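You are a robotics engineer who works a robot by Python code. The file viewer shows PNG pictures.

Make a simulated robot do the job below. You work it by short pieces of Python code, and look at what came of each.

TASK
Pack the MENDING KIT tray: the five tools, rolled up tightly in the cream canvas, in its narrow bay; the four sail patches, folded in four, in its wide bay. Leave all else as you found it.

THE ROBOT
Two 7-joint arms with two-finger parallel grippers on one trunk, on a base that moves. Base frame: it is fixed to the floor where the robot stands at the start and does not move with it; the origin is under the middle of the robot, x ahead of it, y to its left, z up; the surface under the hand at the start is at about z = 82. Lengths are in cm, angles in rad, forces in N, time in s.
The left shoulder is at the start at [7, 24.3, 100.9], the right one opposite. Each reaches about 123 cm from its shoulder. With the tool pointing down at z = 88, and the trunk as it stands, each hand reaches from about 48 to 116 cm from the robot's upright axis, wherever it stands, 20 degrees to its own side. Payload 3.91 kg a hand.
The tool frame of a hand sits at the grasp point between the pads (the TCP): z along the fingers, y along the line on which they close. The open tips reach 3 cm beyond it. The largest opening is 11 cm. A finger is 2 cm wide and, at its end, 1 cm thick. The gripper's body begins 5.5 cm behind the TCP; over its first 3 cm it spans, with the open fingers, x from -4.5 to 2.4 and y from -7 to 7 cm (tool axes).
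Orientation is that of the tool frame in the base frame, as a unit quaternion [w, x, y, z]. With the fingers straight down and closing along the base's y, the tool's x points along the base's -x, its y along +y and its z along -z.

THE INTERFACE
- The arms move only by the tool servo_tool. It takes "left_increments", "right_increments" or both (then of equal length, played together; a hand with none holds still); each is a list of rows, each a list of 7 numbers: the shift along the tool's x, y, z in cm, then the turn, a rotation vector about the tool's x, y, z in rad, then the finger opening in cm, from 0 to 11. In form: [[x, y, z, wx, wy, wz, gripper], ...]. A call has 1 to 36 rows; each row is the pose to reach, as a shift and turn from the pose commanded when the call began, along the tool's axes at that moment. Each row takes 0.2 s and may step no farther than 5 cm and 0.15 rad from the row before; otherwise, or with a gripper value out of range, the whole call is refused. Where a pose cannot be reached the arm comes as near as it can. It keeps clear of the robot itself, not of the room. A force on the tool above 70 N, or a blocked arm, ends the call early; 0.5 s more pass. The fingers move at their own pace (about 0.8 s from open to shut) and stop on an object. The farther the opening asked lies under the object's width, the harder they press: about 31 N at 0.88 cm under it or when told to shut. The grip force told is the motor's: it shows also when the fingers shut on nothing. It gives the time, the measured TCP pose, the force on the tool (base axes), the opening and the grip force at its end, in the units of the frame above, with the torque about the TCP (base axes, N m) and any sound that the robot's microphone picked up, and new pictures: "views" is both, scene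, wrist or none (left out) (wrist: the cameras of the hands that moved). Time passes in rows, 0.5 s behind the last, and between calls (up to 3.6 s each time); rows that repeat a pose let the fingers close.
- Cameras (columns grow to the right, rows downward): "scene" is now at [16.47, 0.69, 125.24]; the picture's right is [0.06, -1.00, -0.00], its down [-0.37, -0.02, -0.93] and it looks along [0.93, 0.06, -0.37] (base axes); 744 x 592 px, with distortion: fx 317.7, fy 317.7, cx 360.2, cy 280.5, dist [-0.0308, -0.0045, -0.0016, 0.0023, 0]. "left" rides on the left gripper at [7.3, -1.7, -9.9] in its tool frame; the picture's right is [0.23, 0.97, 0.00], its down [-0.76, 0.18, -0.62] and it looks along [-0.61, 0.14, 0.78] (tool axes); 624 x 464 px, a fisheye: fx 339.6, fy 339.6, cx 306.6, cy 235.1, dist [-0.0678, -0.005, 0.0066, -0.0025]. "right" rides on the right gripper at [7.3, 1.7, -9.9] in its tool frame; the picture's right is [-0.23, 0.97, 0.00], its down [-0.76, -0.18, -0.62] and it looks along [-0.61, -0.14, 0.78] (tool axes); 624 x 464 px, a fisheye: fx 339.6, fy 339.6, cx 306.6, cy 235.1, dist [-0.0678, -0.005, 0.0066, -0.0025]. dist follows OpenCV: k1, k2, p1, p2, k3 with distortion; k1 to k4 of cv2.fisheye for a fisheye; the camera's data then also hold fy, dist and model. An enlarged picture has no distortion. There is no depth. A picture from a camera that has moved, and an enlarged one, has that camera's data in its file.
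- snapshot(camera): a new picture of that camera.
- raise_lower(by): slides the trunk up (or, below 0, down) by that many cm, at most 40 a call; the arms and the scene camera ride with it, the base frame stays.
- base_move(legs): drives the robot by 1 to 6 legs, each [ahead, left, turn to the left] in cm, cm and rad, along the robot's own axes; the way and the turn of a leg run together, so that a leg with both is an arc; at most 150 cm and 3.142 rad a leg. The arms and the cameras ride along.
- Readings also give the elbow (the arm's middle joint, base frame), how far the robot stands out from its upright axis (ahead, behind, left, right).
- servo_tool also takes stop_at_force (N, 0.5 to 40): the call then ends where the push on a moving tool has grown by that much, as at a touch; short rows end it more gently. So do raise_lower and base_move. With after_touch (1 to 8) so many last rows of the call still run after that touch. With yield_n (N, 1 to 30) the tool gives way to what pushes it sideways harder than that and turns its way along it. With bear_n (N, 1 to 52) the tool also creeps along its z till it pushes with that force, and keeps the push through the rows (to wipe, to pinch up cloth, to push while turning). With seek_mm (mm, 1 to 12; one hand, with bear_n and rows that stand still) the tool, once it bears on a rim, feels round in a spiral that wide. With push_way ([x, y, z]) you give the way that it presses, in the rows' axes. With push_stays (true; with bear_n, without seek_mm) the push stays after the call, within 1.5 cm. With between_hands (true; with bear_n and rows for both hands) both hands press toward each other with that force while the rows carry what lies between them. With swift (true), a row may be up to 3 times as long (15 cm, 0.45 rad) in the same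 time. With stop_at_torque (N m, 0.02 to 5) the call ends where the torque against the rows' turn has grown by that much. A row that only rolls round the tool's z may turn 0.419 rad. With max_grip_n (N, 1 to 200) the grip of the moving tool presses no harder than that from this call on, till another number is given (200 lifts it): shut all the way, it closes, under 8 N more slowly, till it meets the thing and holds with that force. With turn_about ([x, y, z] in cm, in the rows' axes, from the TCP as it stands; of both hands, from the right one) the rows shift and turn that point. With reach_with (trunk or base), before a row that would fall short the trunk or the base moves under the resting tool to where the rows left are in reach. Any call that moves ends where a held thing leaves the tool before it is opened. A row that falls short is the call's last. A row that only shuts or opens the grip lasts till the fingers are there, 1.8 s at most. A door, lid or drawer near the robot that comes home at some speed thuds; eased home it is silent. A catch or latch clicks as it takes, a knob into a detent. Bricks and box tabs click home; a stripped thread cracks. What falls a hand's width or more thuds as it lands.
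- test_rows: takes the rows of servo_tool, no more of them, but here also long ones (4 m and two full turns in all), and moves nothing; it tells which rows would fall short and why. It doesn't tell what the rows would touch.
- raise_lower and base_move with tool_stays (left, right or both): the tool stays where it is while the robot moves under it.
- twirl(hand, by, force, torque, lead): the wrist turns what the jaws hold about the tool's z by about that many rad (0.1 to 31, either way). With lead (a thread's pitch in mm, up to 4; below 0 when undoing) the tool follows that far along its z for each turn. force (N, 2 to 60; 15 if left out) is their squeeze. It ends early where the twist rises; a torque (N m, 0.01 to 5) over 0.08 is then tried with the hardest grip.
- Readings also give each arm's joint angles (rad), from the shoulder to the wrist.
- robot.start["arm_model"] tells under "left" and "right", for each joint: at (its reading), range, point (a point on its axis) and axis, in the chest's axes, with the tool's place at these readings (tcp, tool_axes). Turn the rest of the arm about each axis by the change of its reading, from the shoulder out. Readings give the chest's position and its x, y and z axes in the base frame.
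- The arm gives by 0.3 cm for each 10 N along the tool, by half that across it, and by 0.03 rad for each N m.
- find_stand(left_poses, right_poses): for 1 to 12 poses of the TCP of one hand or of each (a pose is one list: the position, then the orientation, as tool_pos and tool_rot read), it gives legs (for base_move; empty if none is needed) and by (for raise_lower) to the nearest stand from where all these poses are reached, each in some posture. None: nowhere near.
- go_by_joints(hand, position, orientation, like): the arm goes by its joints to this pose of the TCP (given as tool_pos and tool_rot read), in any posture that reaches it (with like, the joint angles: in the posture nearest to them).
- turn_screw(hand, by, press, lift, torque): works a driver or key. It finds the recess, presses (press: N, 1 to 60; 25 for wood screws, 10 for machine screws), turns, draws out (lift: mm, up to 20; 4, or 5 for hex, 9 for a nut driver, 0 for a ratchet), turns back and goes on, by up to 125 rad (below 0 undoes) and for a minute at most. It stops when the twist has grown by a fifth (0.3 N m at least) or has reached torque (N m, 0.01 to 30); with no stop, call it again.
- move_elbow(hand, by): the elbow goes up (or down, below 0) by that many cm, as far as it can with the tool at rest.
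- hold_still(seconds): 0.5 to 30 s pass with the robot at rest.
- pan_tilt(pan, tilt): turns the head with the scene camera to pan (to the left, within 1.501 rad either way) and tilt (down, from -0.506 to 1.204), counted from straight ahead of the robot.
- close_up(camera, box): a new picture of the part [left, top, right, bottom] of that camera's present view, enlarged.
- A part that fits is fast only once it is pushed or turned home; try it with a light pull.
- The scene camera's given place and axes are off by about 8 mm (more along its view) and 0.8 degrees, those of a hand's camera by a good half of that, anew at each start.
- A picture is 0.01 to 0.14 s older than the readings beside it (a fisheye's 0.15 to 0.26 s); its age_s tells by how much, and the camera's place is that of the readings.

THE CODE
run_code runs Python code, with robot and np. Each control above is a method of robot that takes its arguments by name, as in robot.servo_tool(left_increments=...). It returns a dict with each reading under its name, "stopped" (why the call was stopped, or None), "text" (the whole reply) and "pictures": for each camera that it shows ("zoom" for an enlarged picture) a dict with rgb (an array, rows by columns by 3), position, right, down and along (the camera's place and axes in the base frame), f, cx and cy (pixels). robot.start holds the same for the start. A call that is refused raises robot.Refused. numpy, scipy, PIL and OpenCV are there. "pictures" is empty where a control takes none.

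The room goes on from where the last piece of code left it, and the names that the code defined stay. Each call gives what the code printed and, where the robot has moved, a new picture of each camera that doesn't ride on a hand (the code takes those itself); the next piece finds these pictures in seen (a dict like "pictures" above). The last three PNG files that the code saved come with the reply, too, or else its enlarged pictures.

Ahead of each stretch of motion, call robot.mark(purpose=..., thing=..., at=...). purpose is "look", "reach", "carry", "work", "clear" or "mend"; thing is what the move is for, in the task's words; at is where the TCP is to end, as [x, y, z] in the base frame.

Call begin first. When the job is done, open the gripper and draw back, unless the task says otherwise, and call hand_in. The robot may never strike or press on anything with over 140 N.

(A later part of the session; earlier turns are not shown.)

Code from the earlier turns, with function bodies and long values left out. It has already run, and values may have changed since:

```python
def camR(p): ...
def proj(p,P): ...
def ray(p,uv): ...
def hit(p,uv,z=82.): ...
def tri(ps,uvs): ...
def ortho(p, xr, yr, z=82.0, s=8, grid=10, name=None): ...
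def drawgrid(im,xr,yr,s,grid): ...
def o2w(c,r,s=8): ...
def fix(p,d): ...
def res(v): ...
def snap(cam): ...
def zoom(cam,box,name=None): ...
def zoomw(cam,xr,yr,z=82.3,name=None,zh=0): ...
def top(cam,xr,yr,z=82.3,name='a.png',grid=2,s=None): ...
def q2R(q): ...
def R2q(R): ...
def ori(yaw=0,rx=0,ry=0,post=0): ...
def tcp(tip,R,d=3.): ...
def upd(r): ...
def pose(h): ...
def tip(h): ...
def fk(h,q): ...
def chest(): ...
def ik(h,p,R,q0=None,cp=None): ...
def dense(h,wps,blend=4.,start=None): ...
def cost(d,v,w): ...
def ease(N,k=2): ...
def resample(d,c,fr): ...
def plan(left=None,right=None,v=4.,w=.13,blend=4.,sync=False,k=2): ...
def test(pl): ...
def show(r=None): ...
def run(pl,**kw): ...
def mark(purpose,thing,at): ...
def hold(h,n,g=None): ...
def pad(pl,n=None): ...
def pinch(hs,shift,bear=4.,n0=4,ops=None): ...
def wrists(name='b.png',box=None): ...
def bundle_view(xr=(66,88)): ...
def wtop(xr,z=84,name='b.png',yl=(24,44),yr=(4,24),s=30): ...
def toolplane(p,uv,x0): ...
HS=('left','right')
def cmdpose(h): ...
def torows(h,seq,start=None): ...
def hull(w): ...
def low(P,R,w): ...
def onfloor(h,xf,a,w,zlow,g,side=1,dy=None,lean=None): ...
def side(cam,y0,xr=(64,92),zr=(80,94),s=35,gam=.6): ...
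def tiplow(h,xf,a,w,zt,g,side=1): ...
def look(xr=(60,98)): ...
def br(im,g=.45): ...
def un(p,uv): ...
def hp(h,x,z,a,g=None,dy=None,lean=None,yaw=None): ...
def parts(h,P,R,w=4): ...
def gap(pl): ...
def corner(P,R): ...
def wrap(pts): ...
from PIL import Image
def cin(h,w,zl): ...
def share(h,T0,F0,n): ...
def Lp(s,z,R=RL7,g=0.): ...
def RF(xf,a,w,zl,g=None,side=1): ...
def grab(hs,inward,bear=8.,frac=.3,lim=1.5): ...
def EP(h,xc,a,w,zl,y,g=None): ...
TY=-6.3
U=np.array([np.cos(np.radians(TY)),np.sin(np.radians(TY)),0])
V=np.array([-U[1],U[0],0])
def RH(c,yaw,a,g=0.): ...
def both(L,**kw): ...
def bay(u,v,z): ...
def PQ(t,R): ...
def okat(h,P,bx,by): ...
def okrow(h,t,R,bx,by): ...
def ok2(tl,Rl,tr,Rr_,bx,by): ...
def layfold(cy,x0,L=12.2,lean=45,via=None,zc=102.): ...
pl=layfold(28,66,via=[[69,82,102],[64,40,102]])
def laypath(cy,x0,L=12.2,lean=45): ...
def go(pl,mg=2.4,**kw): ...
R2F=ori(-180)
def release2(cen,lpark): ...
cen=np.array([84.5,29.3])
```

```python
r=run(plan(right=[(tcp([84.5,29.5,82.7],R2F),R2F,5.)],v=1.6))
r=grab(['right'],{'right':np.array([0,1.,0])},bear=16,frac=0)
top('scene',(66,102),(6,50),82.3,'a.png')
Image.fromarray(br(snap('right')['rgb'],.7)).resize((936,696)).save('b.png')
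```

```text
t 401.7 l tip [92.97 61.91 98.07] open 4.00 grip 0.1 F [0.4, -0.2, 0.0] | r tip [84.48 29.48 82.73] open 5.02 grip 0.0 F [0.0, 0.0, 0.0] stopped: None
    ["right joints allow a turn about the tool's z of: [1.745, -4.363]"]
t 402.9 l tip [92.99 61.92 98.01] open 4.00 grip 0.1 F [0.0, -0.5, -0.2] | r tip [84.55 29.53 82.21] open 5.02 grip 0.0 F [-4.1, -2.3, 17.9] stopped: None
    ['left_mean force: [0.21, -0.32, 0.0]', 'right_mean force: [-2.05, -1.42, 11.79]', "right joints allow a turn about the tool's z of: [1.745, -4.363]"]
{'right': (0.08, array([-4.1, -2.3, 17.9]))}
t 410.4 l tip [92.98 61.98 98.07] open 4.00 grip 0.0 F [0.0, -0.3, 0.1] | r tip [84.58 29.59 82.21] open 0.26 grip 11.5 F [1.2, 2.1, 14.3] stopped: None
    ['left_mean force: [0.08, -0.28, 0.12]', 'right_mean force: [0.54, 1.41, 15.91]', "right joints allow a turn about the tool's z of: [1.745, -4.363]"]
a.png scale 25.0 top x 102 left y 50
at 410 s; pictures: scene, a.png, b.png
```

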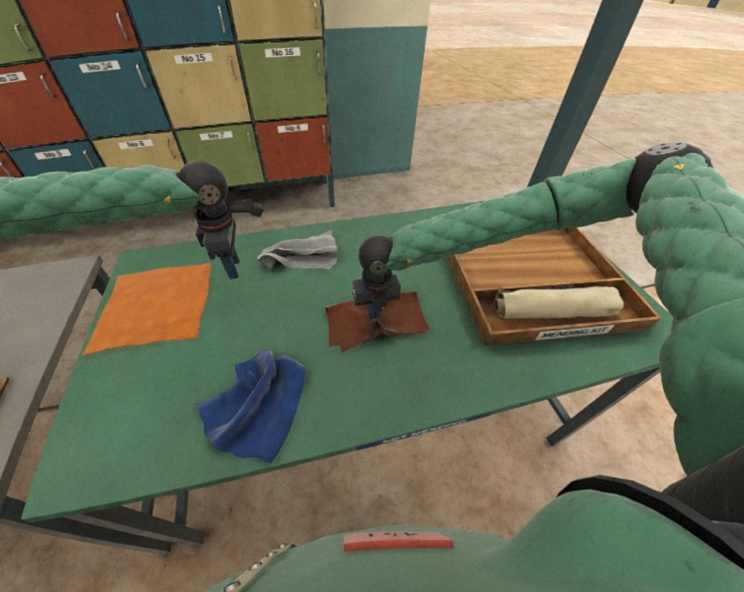

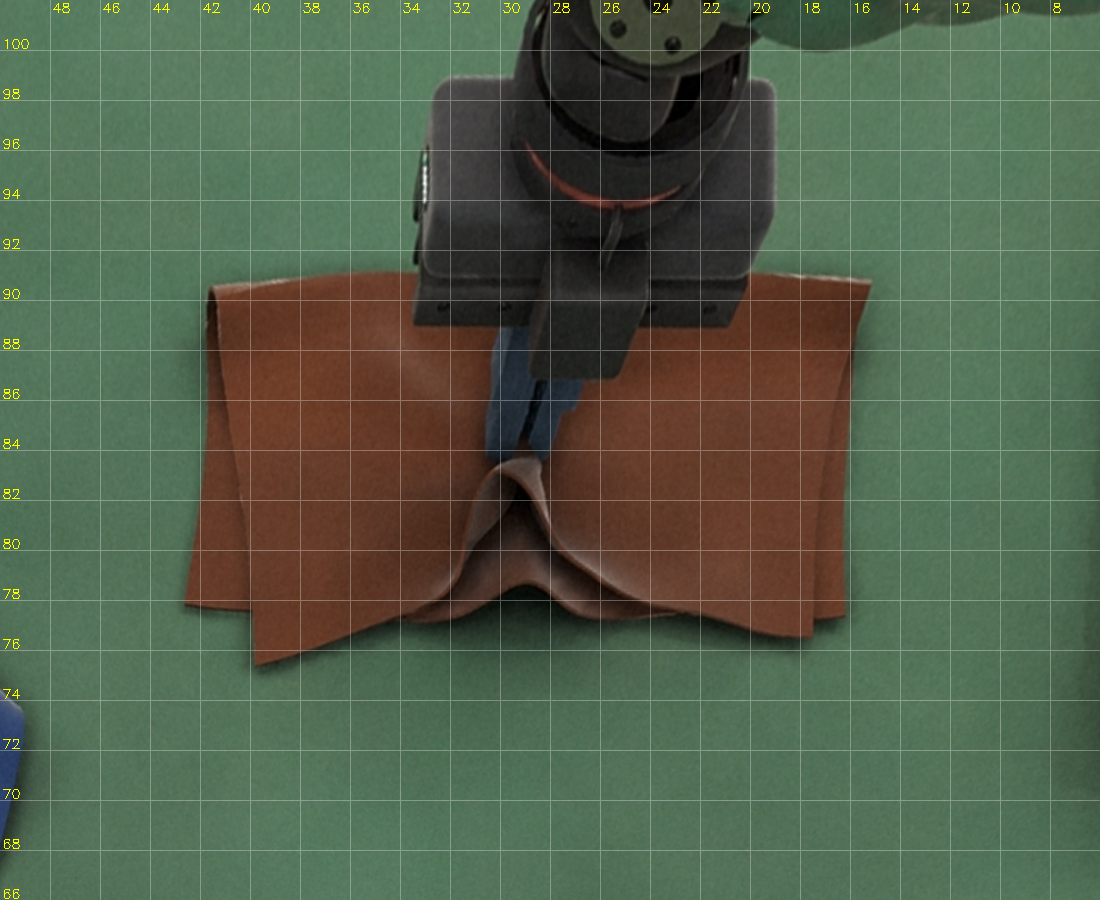

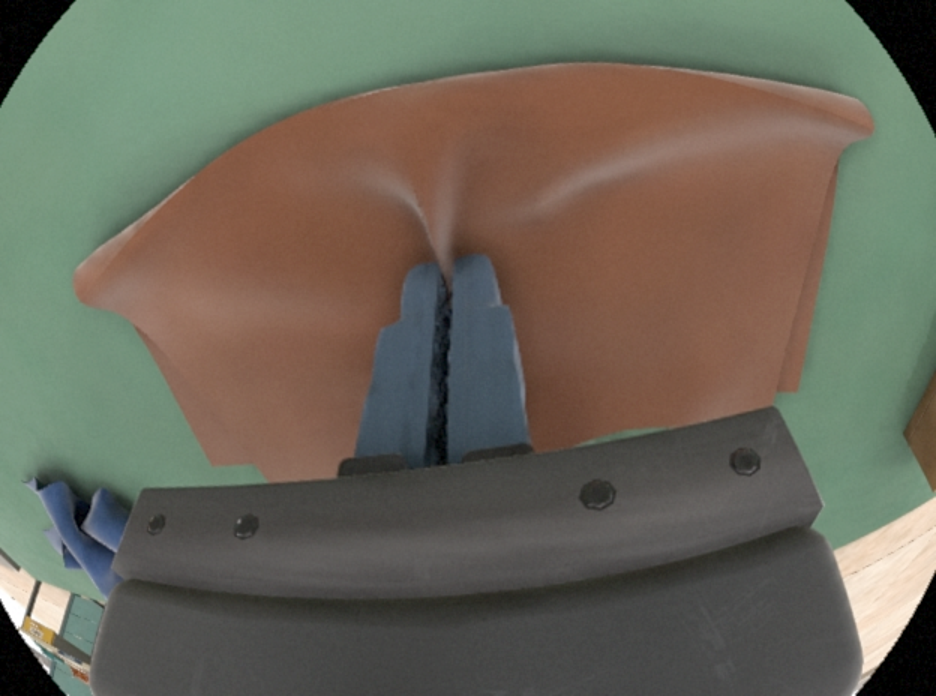

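```python
mark('mend','brown sail patch: smooth the top layer back',[84.5,29.5,85.2])
p1,R1=pose('right')
r=run({'right':[(p1,R1,g) for g in (1.3,2.3,3.3,4.3,5.,5.)]},bear_n=10)
RE=ori(-180,2.2,0)   # the finger on the -y side is the lower one
print(RE.apply([0,1,0]))
mark('reach','short end of the brown sail patch',[83.9,17.4,86.5])
p1,R1=pose('right')
r=go(plan(right=[(p1+[0,0,3.2],R1,5.),(tcp([83.9,17.4,86],RE),RE,4.8),(tcp([83.9,17.4,84.3],RE),RE,4.8)],v=2.4,blend=2.))
top('scene',(66,102),(6,50),82.3,'a.png')
ortho(snap('right'),(72,96),(4,40),z=82.3,s=28,grid=2,name='b.png')
```

```text
t 412.7 l tip [92.99 61.95 98.06] open 4.00 grip 0.1 F [0.1, -0.5, 0.2] | r tip [84.56 29.59 82.22] open 4.91 grip 0.0 F [-1.8, 0.8, 8.1] stopped: None
    ['left_mean force: [-0.05, -0.33, 0.02]', 'right_mean force: [0.13, 0.47, 8.82]', "right joints allow a turn about the tool's z of: [1.745, -4.363]"]
[ 0.    -0.999 -0.038]
rows 9 gap 20.0 every row is in reach
t 415.5 l tip [93.02 61.84 98.06] open 4.00 grip 0.0 F [0.0, -0.5, 0.0] | r tip [83.79 17.38 84.12] open 4.71 grip 0.1 F [0.2, 0.1, -0.1] stopped: None
    ["right joints allow a turn about the tool's z of: [1.92, -4.014]"]
a.png scale 25.0 top x 102 left y 50
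at 415 s; pictures: scene, a.png, b.png
```

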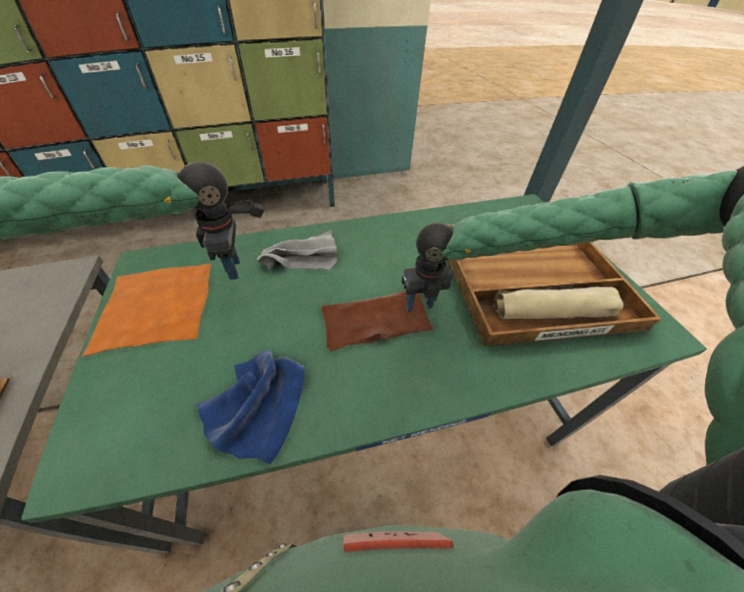

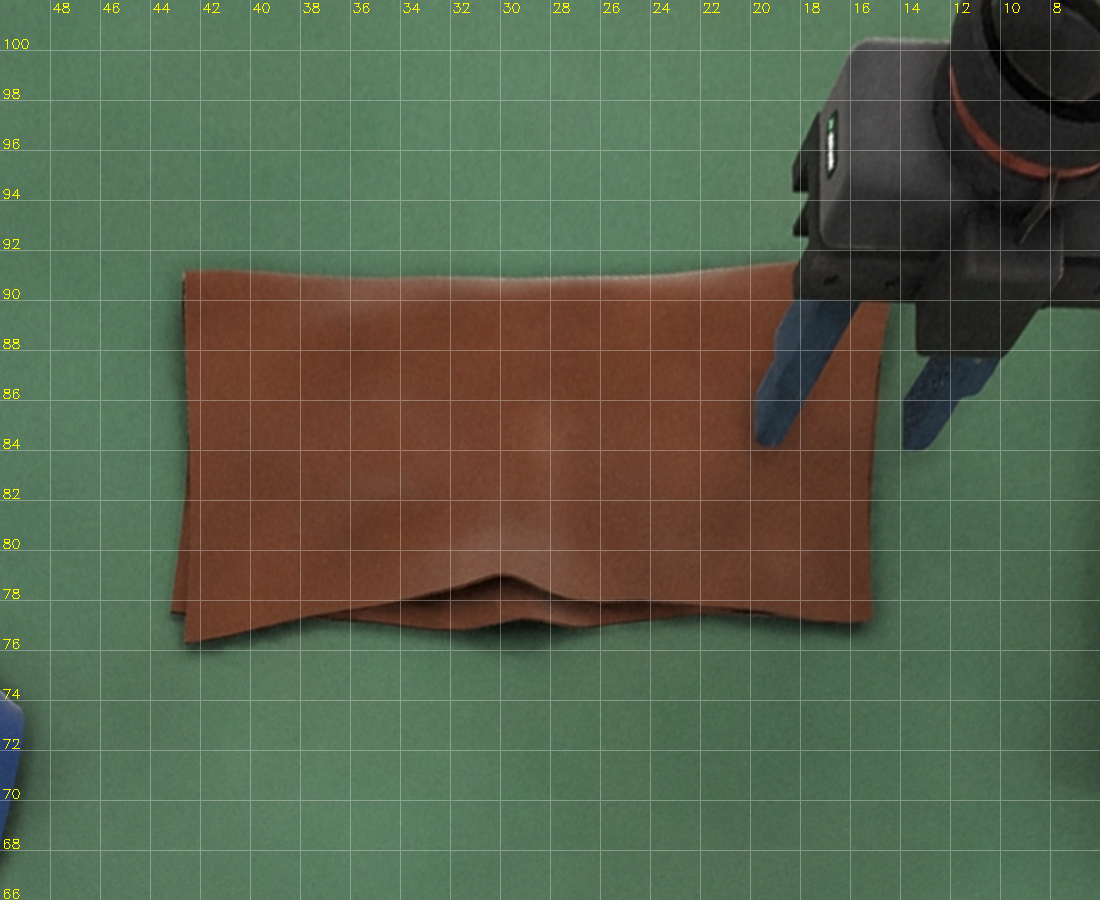

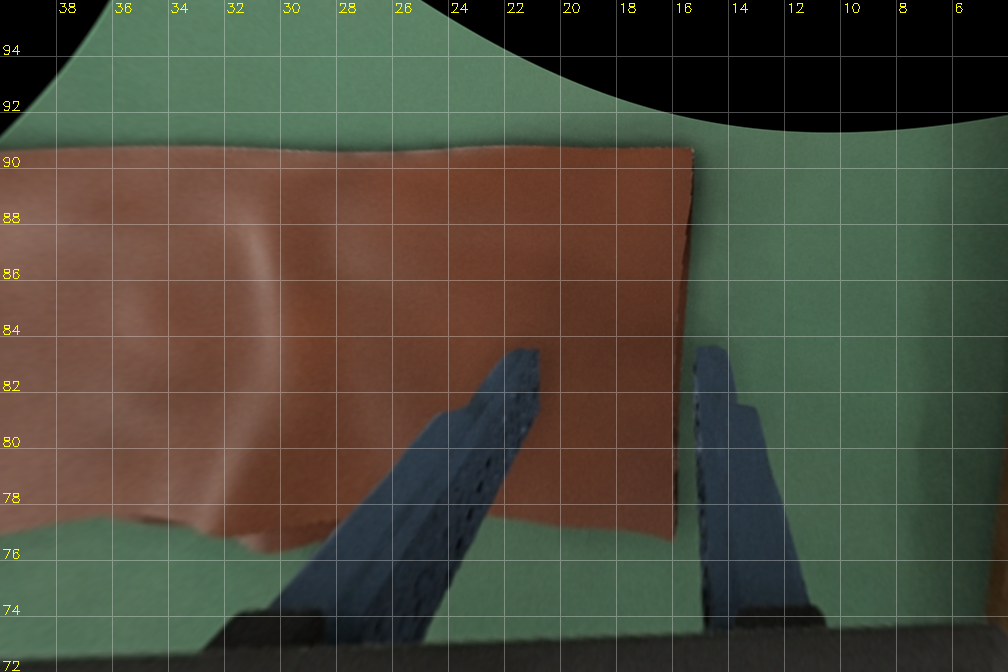

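```python
r=run(plan(right=[(tcp([83.8,17.05,82.65],RE),RE,4.8)],v=1.))
r=grab(['right'],{'right':np.array([0,1.,0])},bear=10,frac=.45,lim=1.3)
top('scene',(66,102),(6,50),82.3,'a.png')
Image.fromarray(br(zoom('right',[150,0,470,260])['rgb'],.7)).save('b.png')
```

```text
t 417.1 l tip [93.01 61.84 98.07] open 4.00 grip 0.0 F [-0.2, -0.7, 0.1] | r tip [83.82 16.99 82.68] open 4.71 grip 0.0 F [0.1, 0.4, 0.1] stopped: None
    ["right joints allow a turn about the tool's z of: [1.92, -4.014]"]
t 418.3 l tip [92.98 61.86 98.06] open 4.00 grip 0.0 F [0.0, -0.4, 0.0] | r tip [83.79 17.04 82.12] open 4.71 grip 0.2 F [-2.1, 0.4, 12.3] stopped: None
    ['left_mean force: [-0.04, -0.56, 0.12]', 'right_mean force: [-0.3, -0.18, 5.59]', "right joints allow a turn about the tool's z of: [1.92, -4.014]"]
{'right': (-0.34, array([-2.2,  0. , 12.2]))}
t 420.4 l tip [92.98 61.86 98.08] open 4.00 grip 0.1 F [-0.2, -0.3, 0.2] | r tip [83.79 19.16 82.19] open 0.96 grip 30.7 F [-0.3, -2.4, 9.6] stopped: None
    ['left_mean force: [-0.08, -0.31, 0.16]', 'right_mean force: [-0.11, -2.54, 9.95]', "right joints allow a turn about the tool's z of: [1.92, -4.014]"]
a.png scale 25.0 top x 102 left y 50
at 420 s; pictures: scene, a.png, b.png
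```

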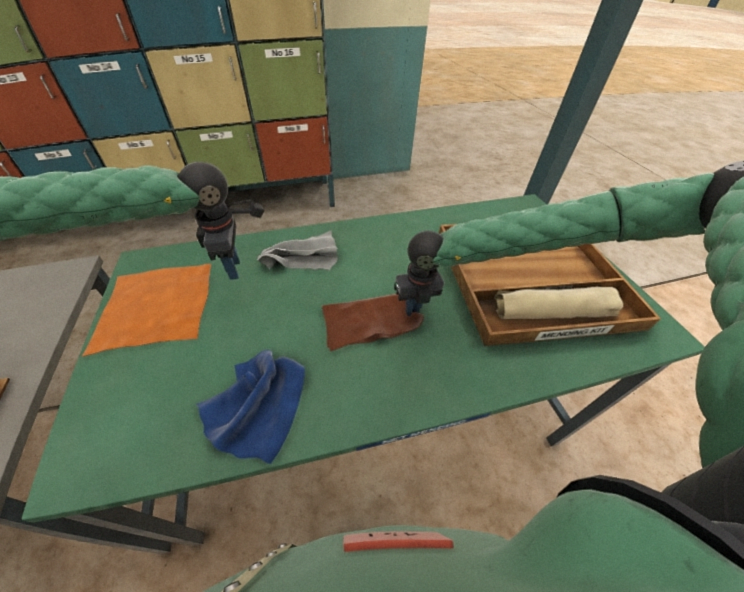

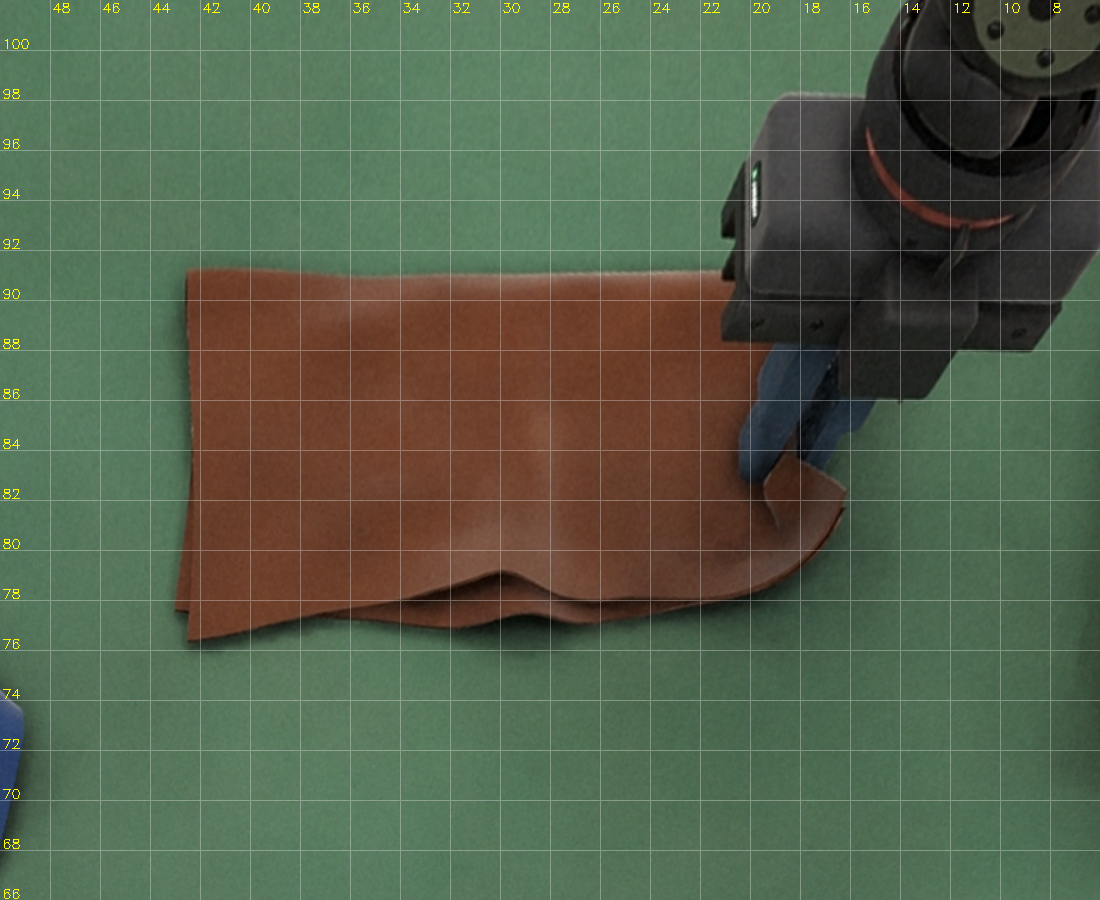

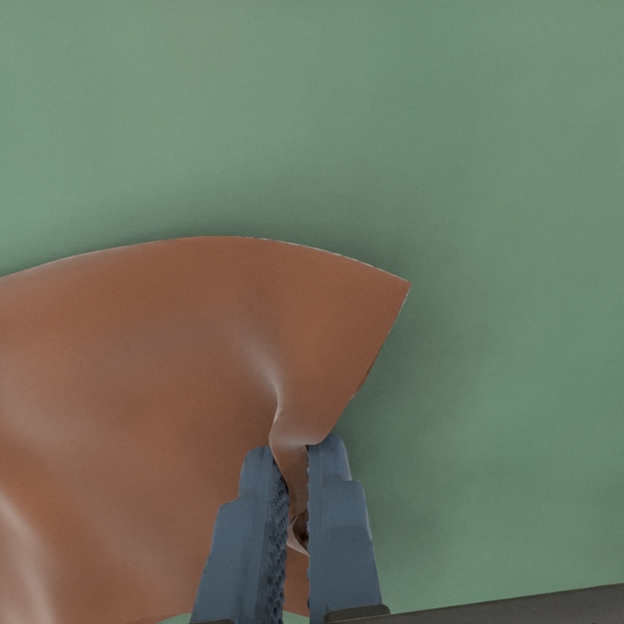

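```python
WB=np.array([95.9,-21.3,0.])
def wb(u,v,z): return WB+U*u+V*v+[0,0,z]
def RW(u,v,z,rx=0,g=0.,yw=0):
    R=ori(-180+yw,rx,0,TY); return (tcp(wb(u,v,z),R),R,g)
mark('carry','brown sail patch',wb(6,-15,87))
t1=tip('right')
pl=plan(right=[(tcp(t1+[0,1,14],R2F),R2F,0.),(tcp(t1+[3,-3,29],R2F),R2F,0.),RW(4,5,113),RW(6,-18.5,113),RW(6,-18.8,108.5)],v=4.,blend=6.,k=4)
r=go(pl)
r=upd(robot.pan_tilt(pan=-0.55,tilt=0.7))
p_=zoomw('scene',(80,114),(-48,-10),84,'a.png',zh=28)
wrists('b.png')
```

```text
rows 27 gap 28.4 every row is in reach
t 426.8 l tip [93.   61.82 98.07] open 4.00 grip 0.0 F [0.0, -0.7, 0.6] | r tip [ 99.89 -40.55 108.55] open 0.42 grip 31.1 F [-0.1, 0.1, -0.6] stopped: None
    ["right joints allow a turn about the tool's z of: [3.142, -2.793]"]
at 429 s; pictures: scene, a.png, b.png
```

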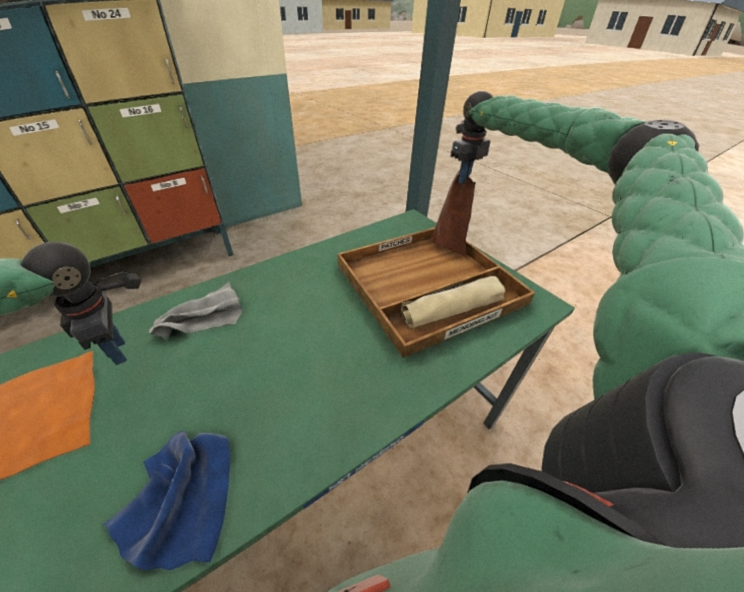

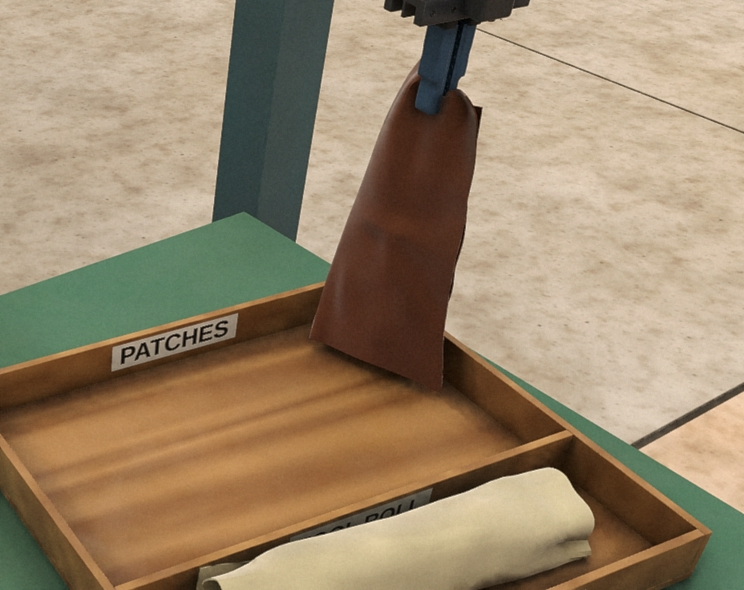

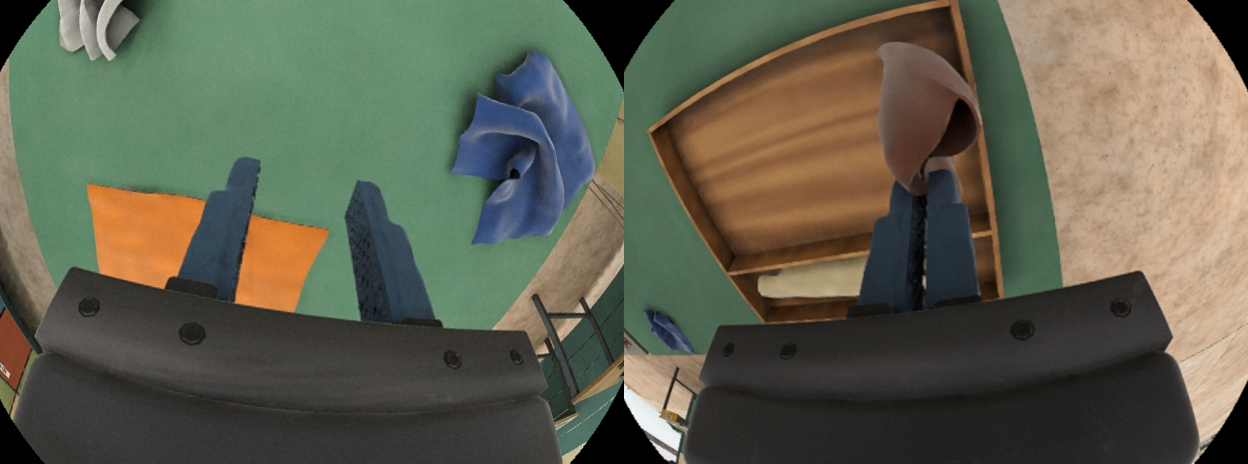

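```python
pr_=snap('right'); print(tri([p_,pr_],[(310,338),(256,45)]))
mark('work','brown sail patch: fold it in four',wb(6,-14.5,89))
FZ=82.7
def drape1(u,v0,L=23.):
    return [RW(u,v0+.3,FZ+L+.5),RW(u,v0+4,FZ+L-1.5,-4),RW(u,v0+9.5,FZ+L-7,-8),RW(u,v0+14.2,FZ+10.3,-4)]
def drape2(u,v0):
    return [RW(u,v0+10.5,FZ+9.6,8),RW(u,v0+6.8,FZ+6.6,18)]
v0=-19.6
r=go(plan(right=drape1(6,v0)+drape2(6,v0),v=2.2,w=.1,blend=2.,k=3))
p_=zoomw('scene',(86,114),(-48,-18),84,'a.png',zh=12)
Image.fromarray(br(snap('right')['rgb'],.7)).resize((936,696)).save('b.png')
```

```text
(array([105.339, -36.616,  83.52 ]), [0.2, 0.2])
rows 17 gap 74.3 every row is in reach
t 432.3 l tip [93.01 61.81 98.07] open 4.00 grip 0.0 F [-0.1, -0.3, 0.3] | r tip [100.42 -34.75  89.26] open 0.42 grip 30.9 F [0.2, 0.6, -0.1] stopped: None
    ["right joints allow a turn about the tool's z of: [3.316, -2.618]"]
at 432 s; pictures: scene, a.png, b.png
```

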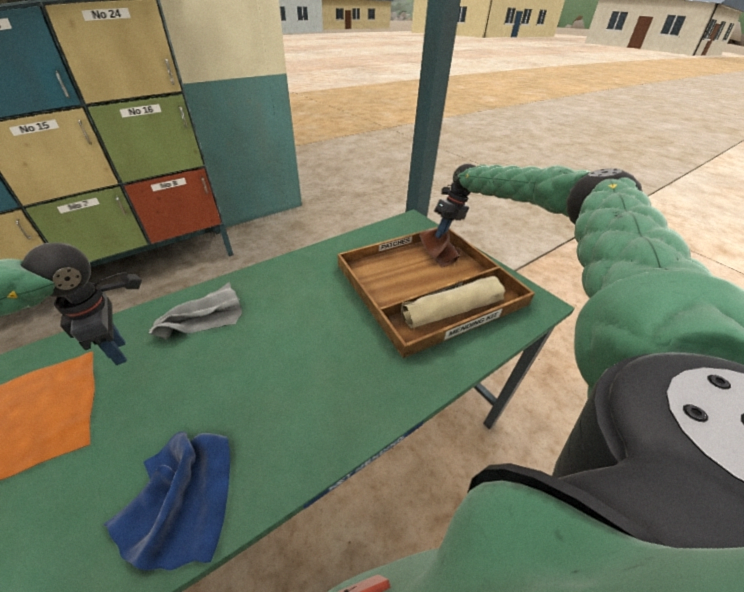

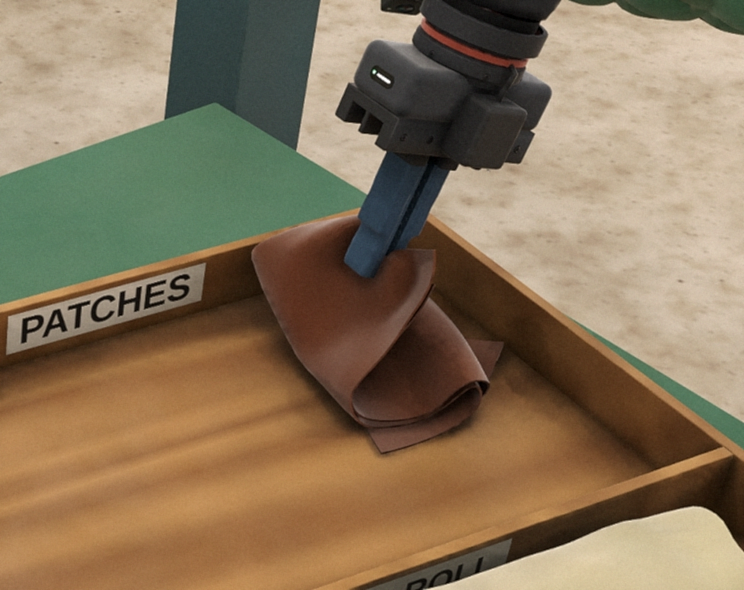

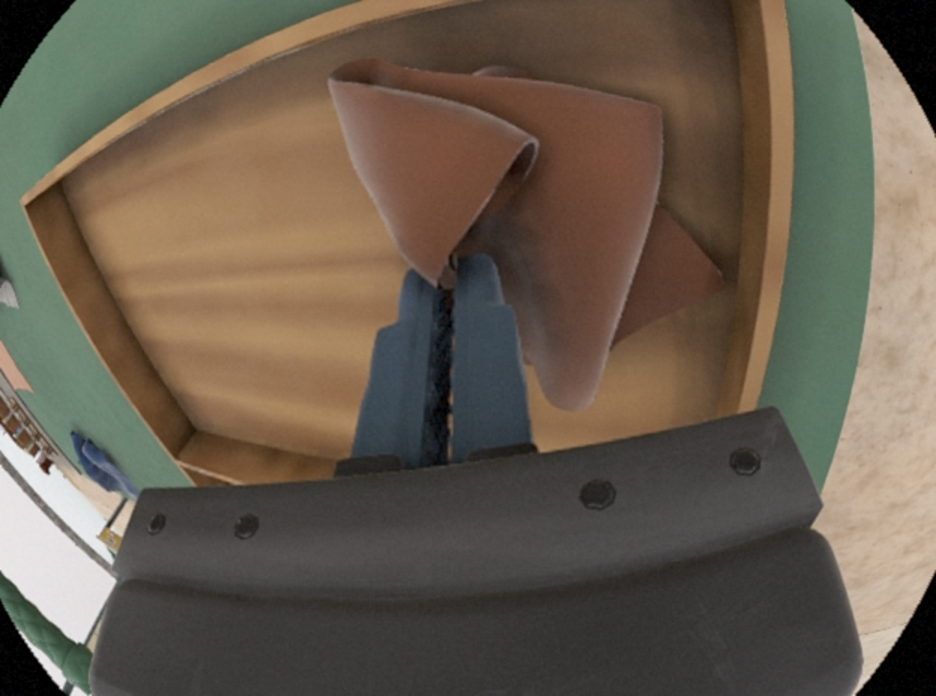

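```python
mark('mend','brown sail patch: lift it clear',wb(6,-2,112))
r=go(plan(right=[RW(6,-11,100,8),RW(6,-5,109.5,0),RW(6,-2,109.5,0)],v=3.,blend=4.,k=3))
p_=zoomw('scene',(86,114),(-40,-8),84,'a.png',zh=28)
pr_=snap('right'); Image.fromarray(br(pr_['rgb'],.7)).resize((936,696)).save('b.png')
```

```text
rows 12 gap 71.2 every row is in reach
t 435.1 l tip [93.02 61.8  98.06] open 4.00 grip 0.0 F [-0.2, -0.3, 0.1] | r tip [101.74 -23.9  109.52] open 0.42 grip 30.7 F [0.1, -0.1, -0.6] stopped: None
    ["right joints allow a turn about the tool's z of: [2.793, -3.142]"]
at 437 s; pictures: scene, a.png, b.png
```

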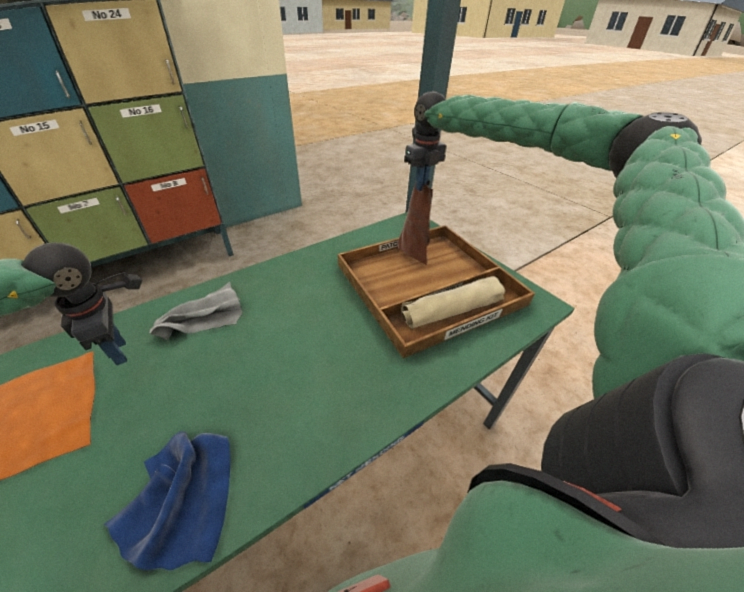

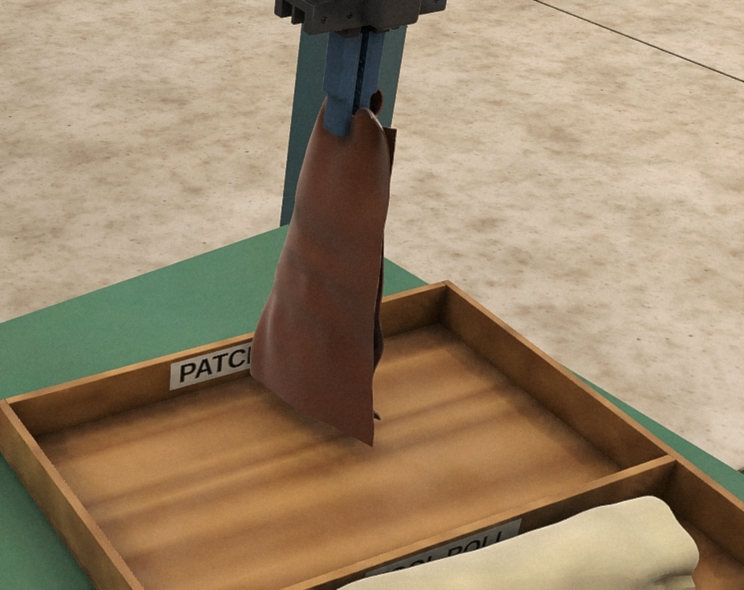

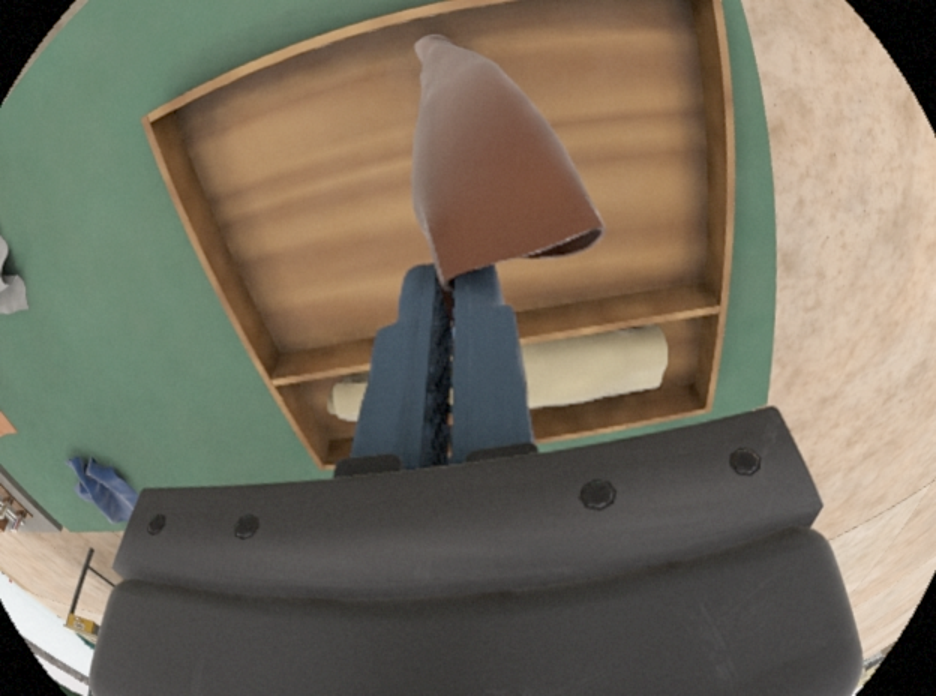

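```python
mark('work','brown sail patch: fold it in four',wb(6,-20,96))
r=go(plan(right=[RW(5.8,7,109.5),RW(5.8,5,106,4),RW(5.8,-4,102.5,10),RW(5.8,-13,97.5,12),RW(5.8,-20,93.3,8)],v=2.6,w=.1,blend=3.,k=3))
p_=zoomw('scene',(86,114),(-48,-14),84,'a.png',zh=14)
pr_=snap('right'); Image.fromarray(br(pr_['rgb'],.7)).resize((936,696)).save('b.png')
```

```text
rows 19 gap 63.2 every row is in reach
t 442.6 l tip [92.99 61.83 98.07] open 4.00 grip 0.1 F [-0.1, -0.5, 0.2] | r tip [ 99.44 -41.96  93.47] open 0.39 grip 30.5 F [0.3, 0.8, -0.2] stopped: None
    ["right joints allow a turn about the tool's z of: [3.316, -2.618]"]
at 443 s; pictures: scene, a.png, b.png
```

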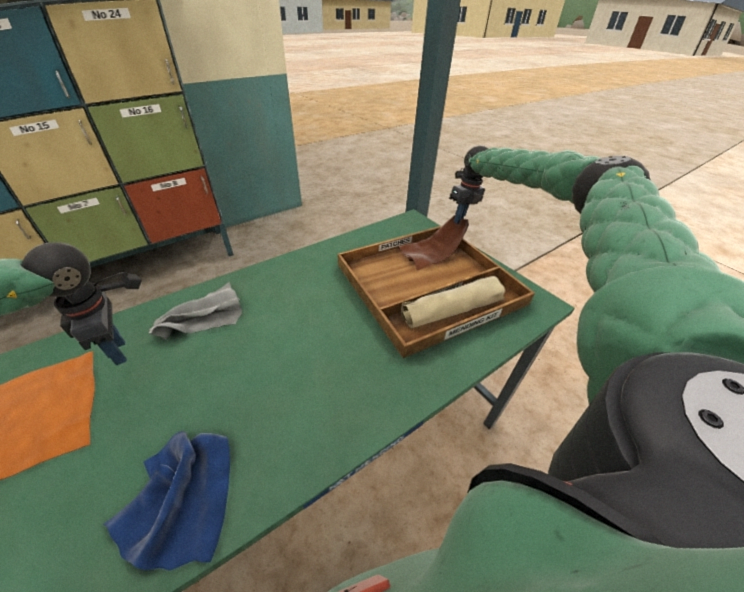

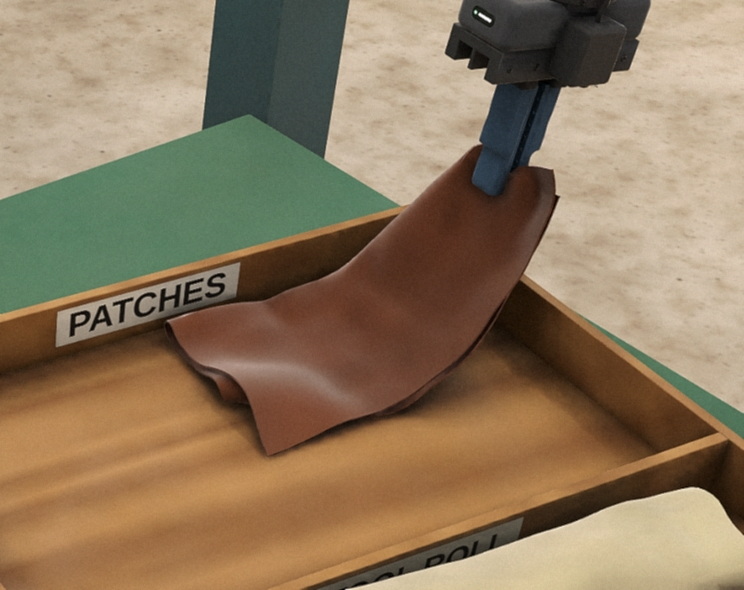

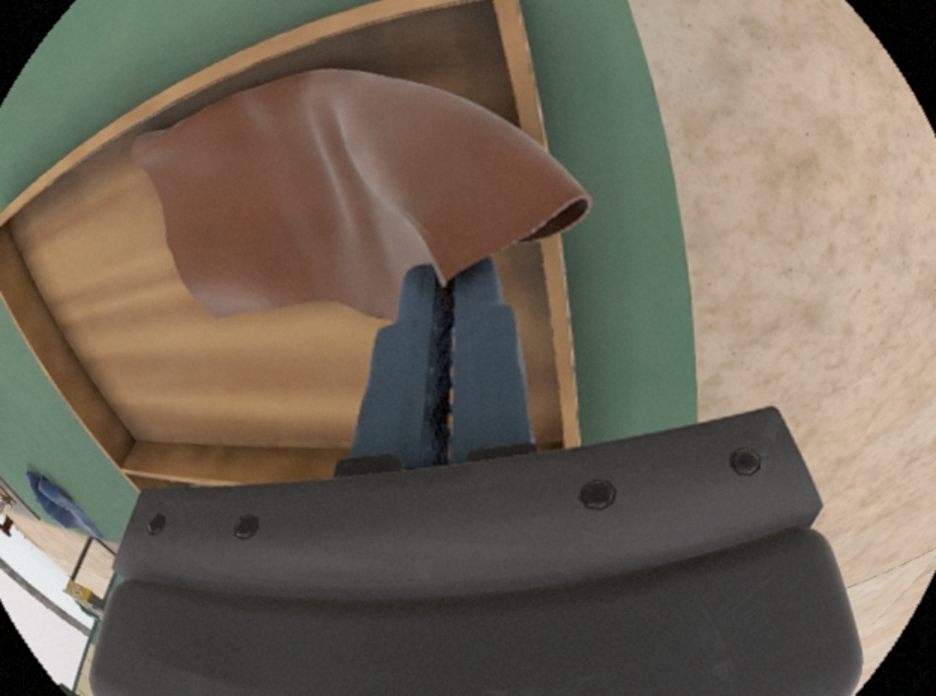

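```python
za=zoom('scene',[392,238,446,281]); Image.fromarray(br(za['rgb'],.6)).save('a.png')
zb=zoom('right',[60,50,260,250]); Image.fromarray(br(zb['rgb'],.6)).save('b.png')
```

```text
at 443 s; pictures: a.png, b.png
```

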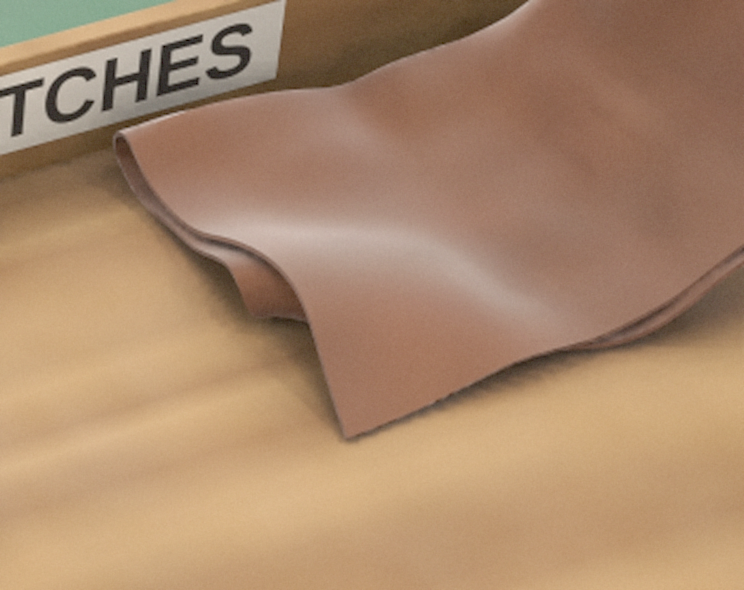

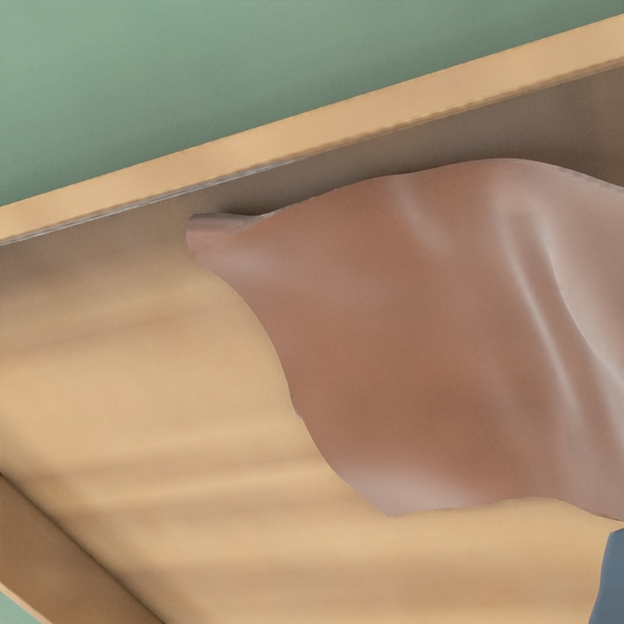

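```python
def RTb(x,y,z,rx=0,g=0.,yw=0,ry=0):
    R=ori(-180+yw,rx,ry); return (tcp([x,y,z],R),R,g)
mark('mend','brown sail patch: lay it out flat',[86,44,86])
W_=[RW(5,-12,104,0),RW(2,0,109.5,-10),RTb(90,1,109,-20),RTb(87,12,105,-22),RTb(86,22,100.5,-24),RTb(86,33,92,-28),RTb(86,41,85.5,-30),RTb(86,44.5,83.4,-30)]
pr=plan(right=W_,v=3.2,w=.1,blend=4.,k=3)['right']; pq=plan(left=[(tcp([96,76,98],ori(90)),ori(90),4.)],v=2.)['left']
r=go(pad({'left':pq,'right':pr}))
r=upd(robot.pan_tilt(pan=-0.2,tilt=0.8))
top('scene',(70,104),(10,54),82.3,'a.png')
pr_=snap('right'); Image.fromarray(br(pr_['rgb'],.7)).resize((936,696)).save('b.png')
```

```text
rows 36 gap 11.4 every row is in reach
t 450.9 l tip [96.01 76.12 98.  ] open 4.00 grip 0.1 F [-0.1, -0.2, 0.2] | r tip [86.25 44.55 83.6 ] open 0.39 grip 31.2 F [0.2, 0.3, -0.1] stopped: None
    ["left joints allow a turn about the tool's z of: [2.269, -3.665]", "right joints allow a turn about the tool's z of: [1.571, -4.538]"]
a.png scale 25.0 top x 104 left y 54
at 452 s; pictures: scene, a.png, b.png
```

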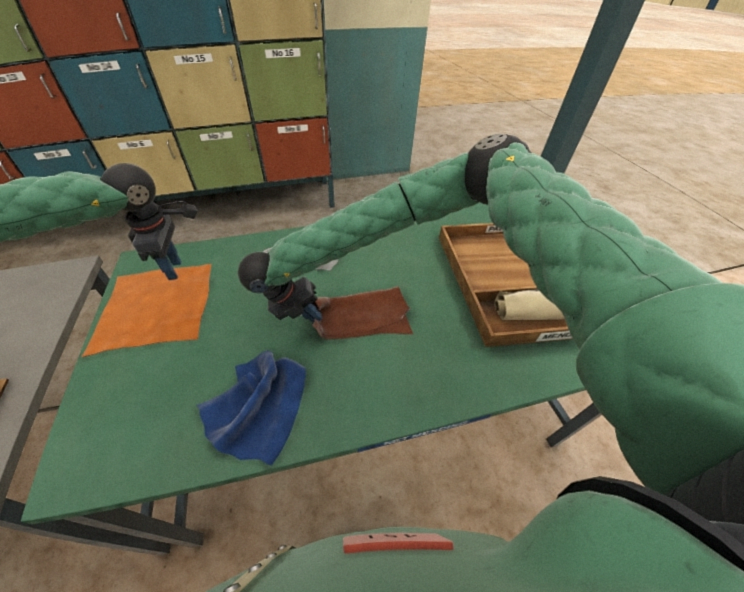

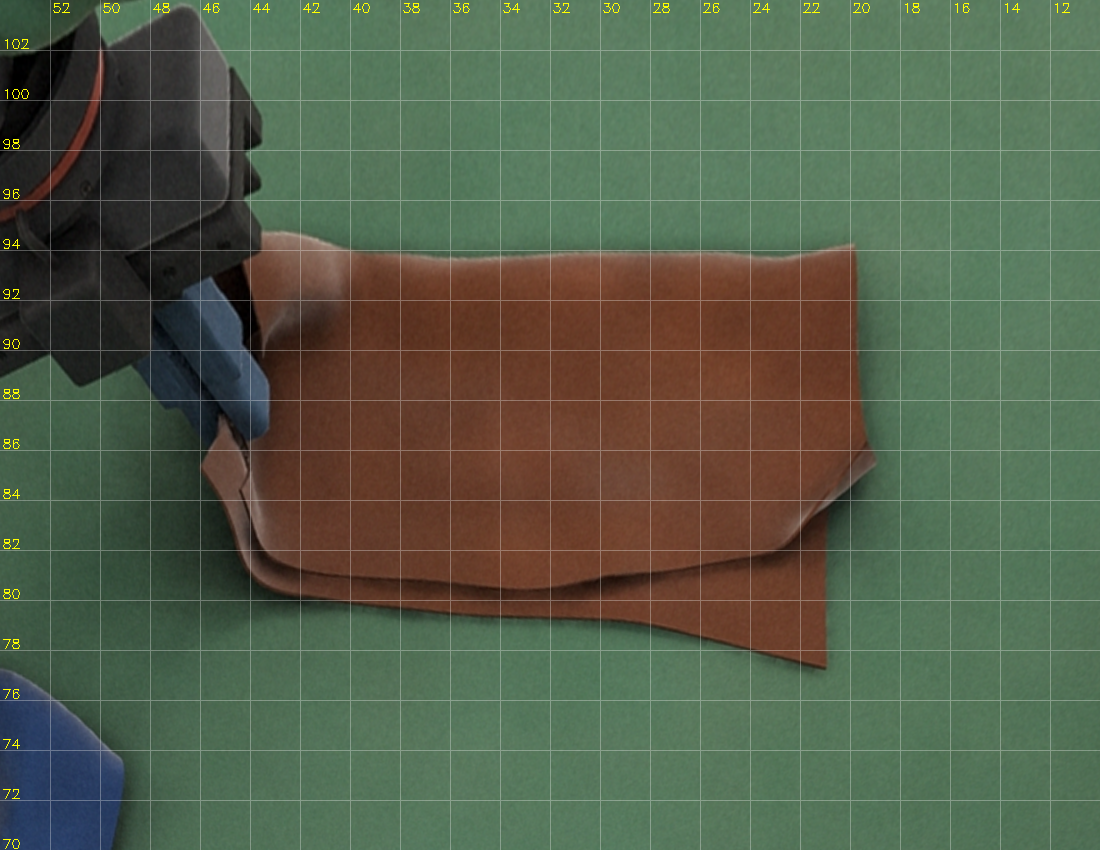

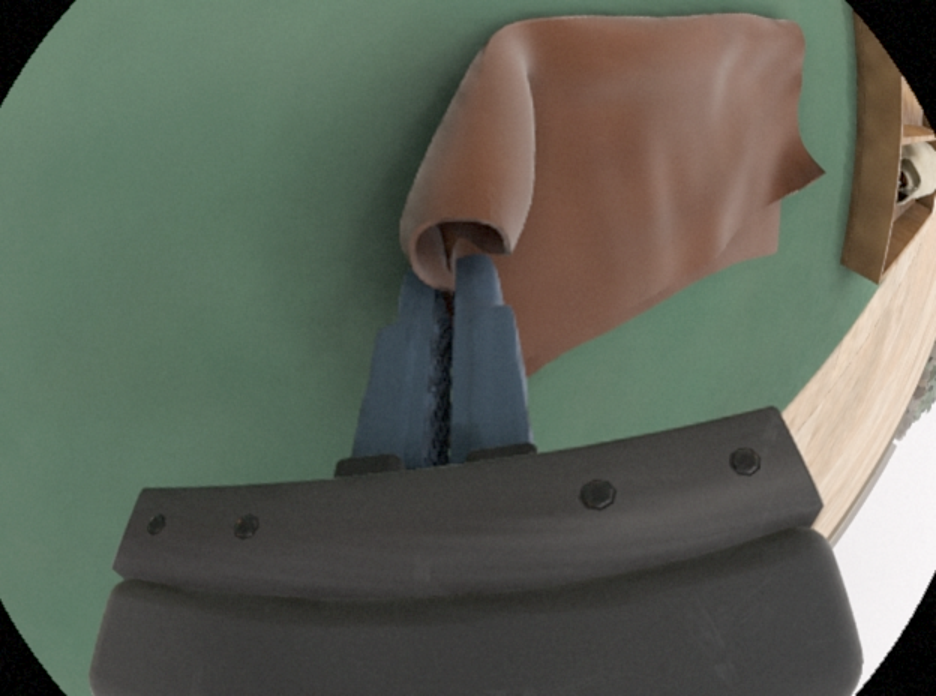

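```python
p1,R1=pose('right'); bk=-R1.apply([0,0,1.])
mark('mend','curled corner of the brown sail patch',[82.5,21,91])
first=[(p1+[0,.3,.2],R1,1.5),(p1+[0,1.,.4],R1,3.),(p1+[0,2.2,.5],R1,3.),(p1+[0,3.5,1.],R1,3.)]
RC=ori(-180+40)
s=plan(right=[first[-1],(p1+[0,5.,4.],R1,3.),RTb(85,38,92,-10,4.),(tcp([82.5,21,89],RC),RC,4.)],v=3.2,w=.13,blend=2.5,k=3)['right']
r=go({'right':first[:2]+s})
top('scene',(70,104),(10,54),82.3,'a.png')
pr_=snap('right'); Image.fromarray(br(pr_['rgb'],.7)).resize((936,696)).save('b.png')
ps_=zoomw('scene',(75,90),(15,28),83,'c.png',zh=4)
```

```text
rows 17 gap 7.7 every row is in reach
t 456.5 l tip [96.01 76.01 98.04] open 4.00 grip 0.0 F [-0.2, -0.4, 0.2] | r tip [82.59 21.06 89.13] open 3.98 grip 0.0 F [0.4, 0.5, -0.2] stopped: None
    ["right joints allow a turn about the tool's z of: [2.618, -3.491]"]
a.png scale 25.0 top x 104 left y 54
at 457 s; pictures: scene, a.png, b.png, c.png
```

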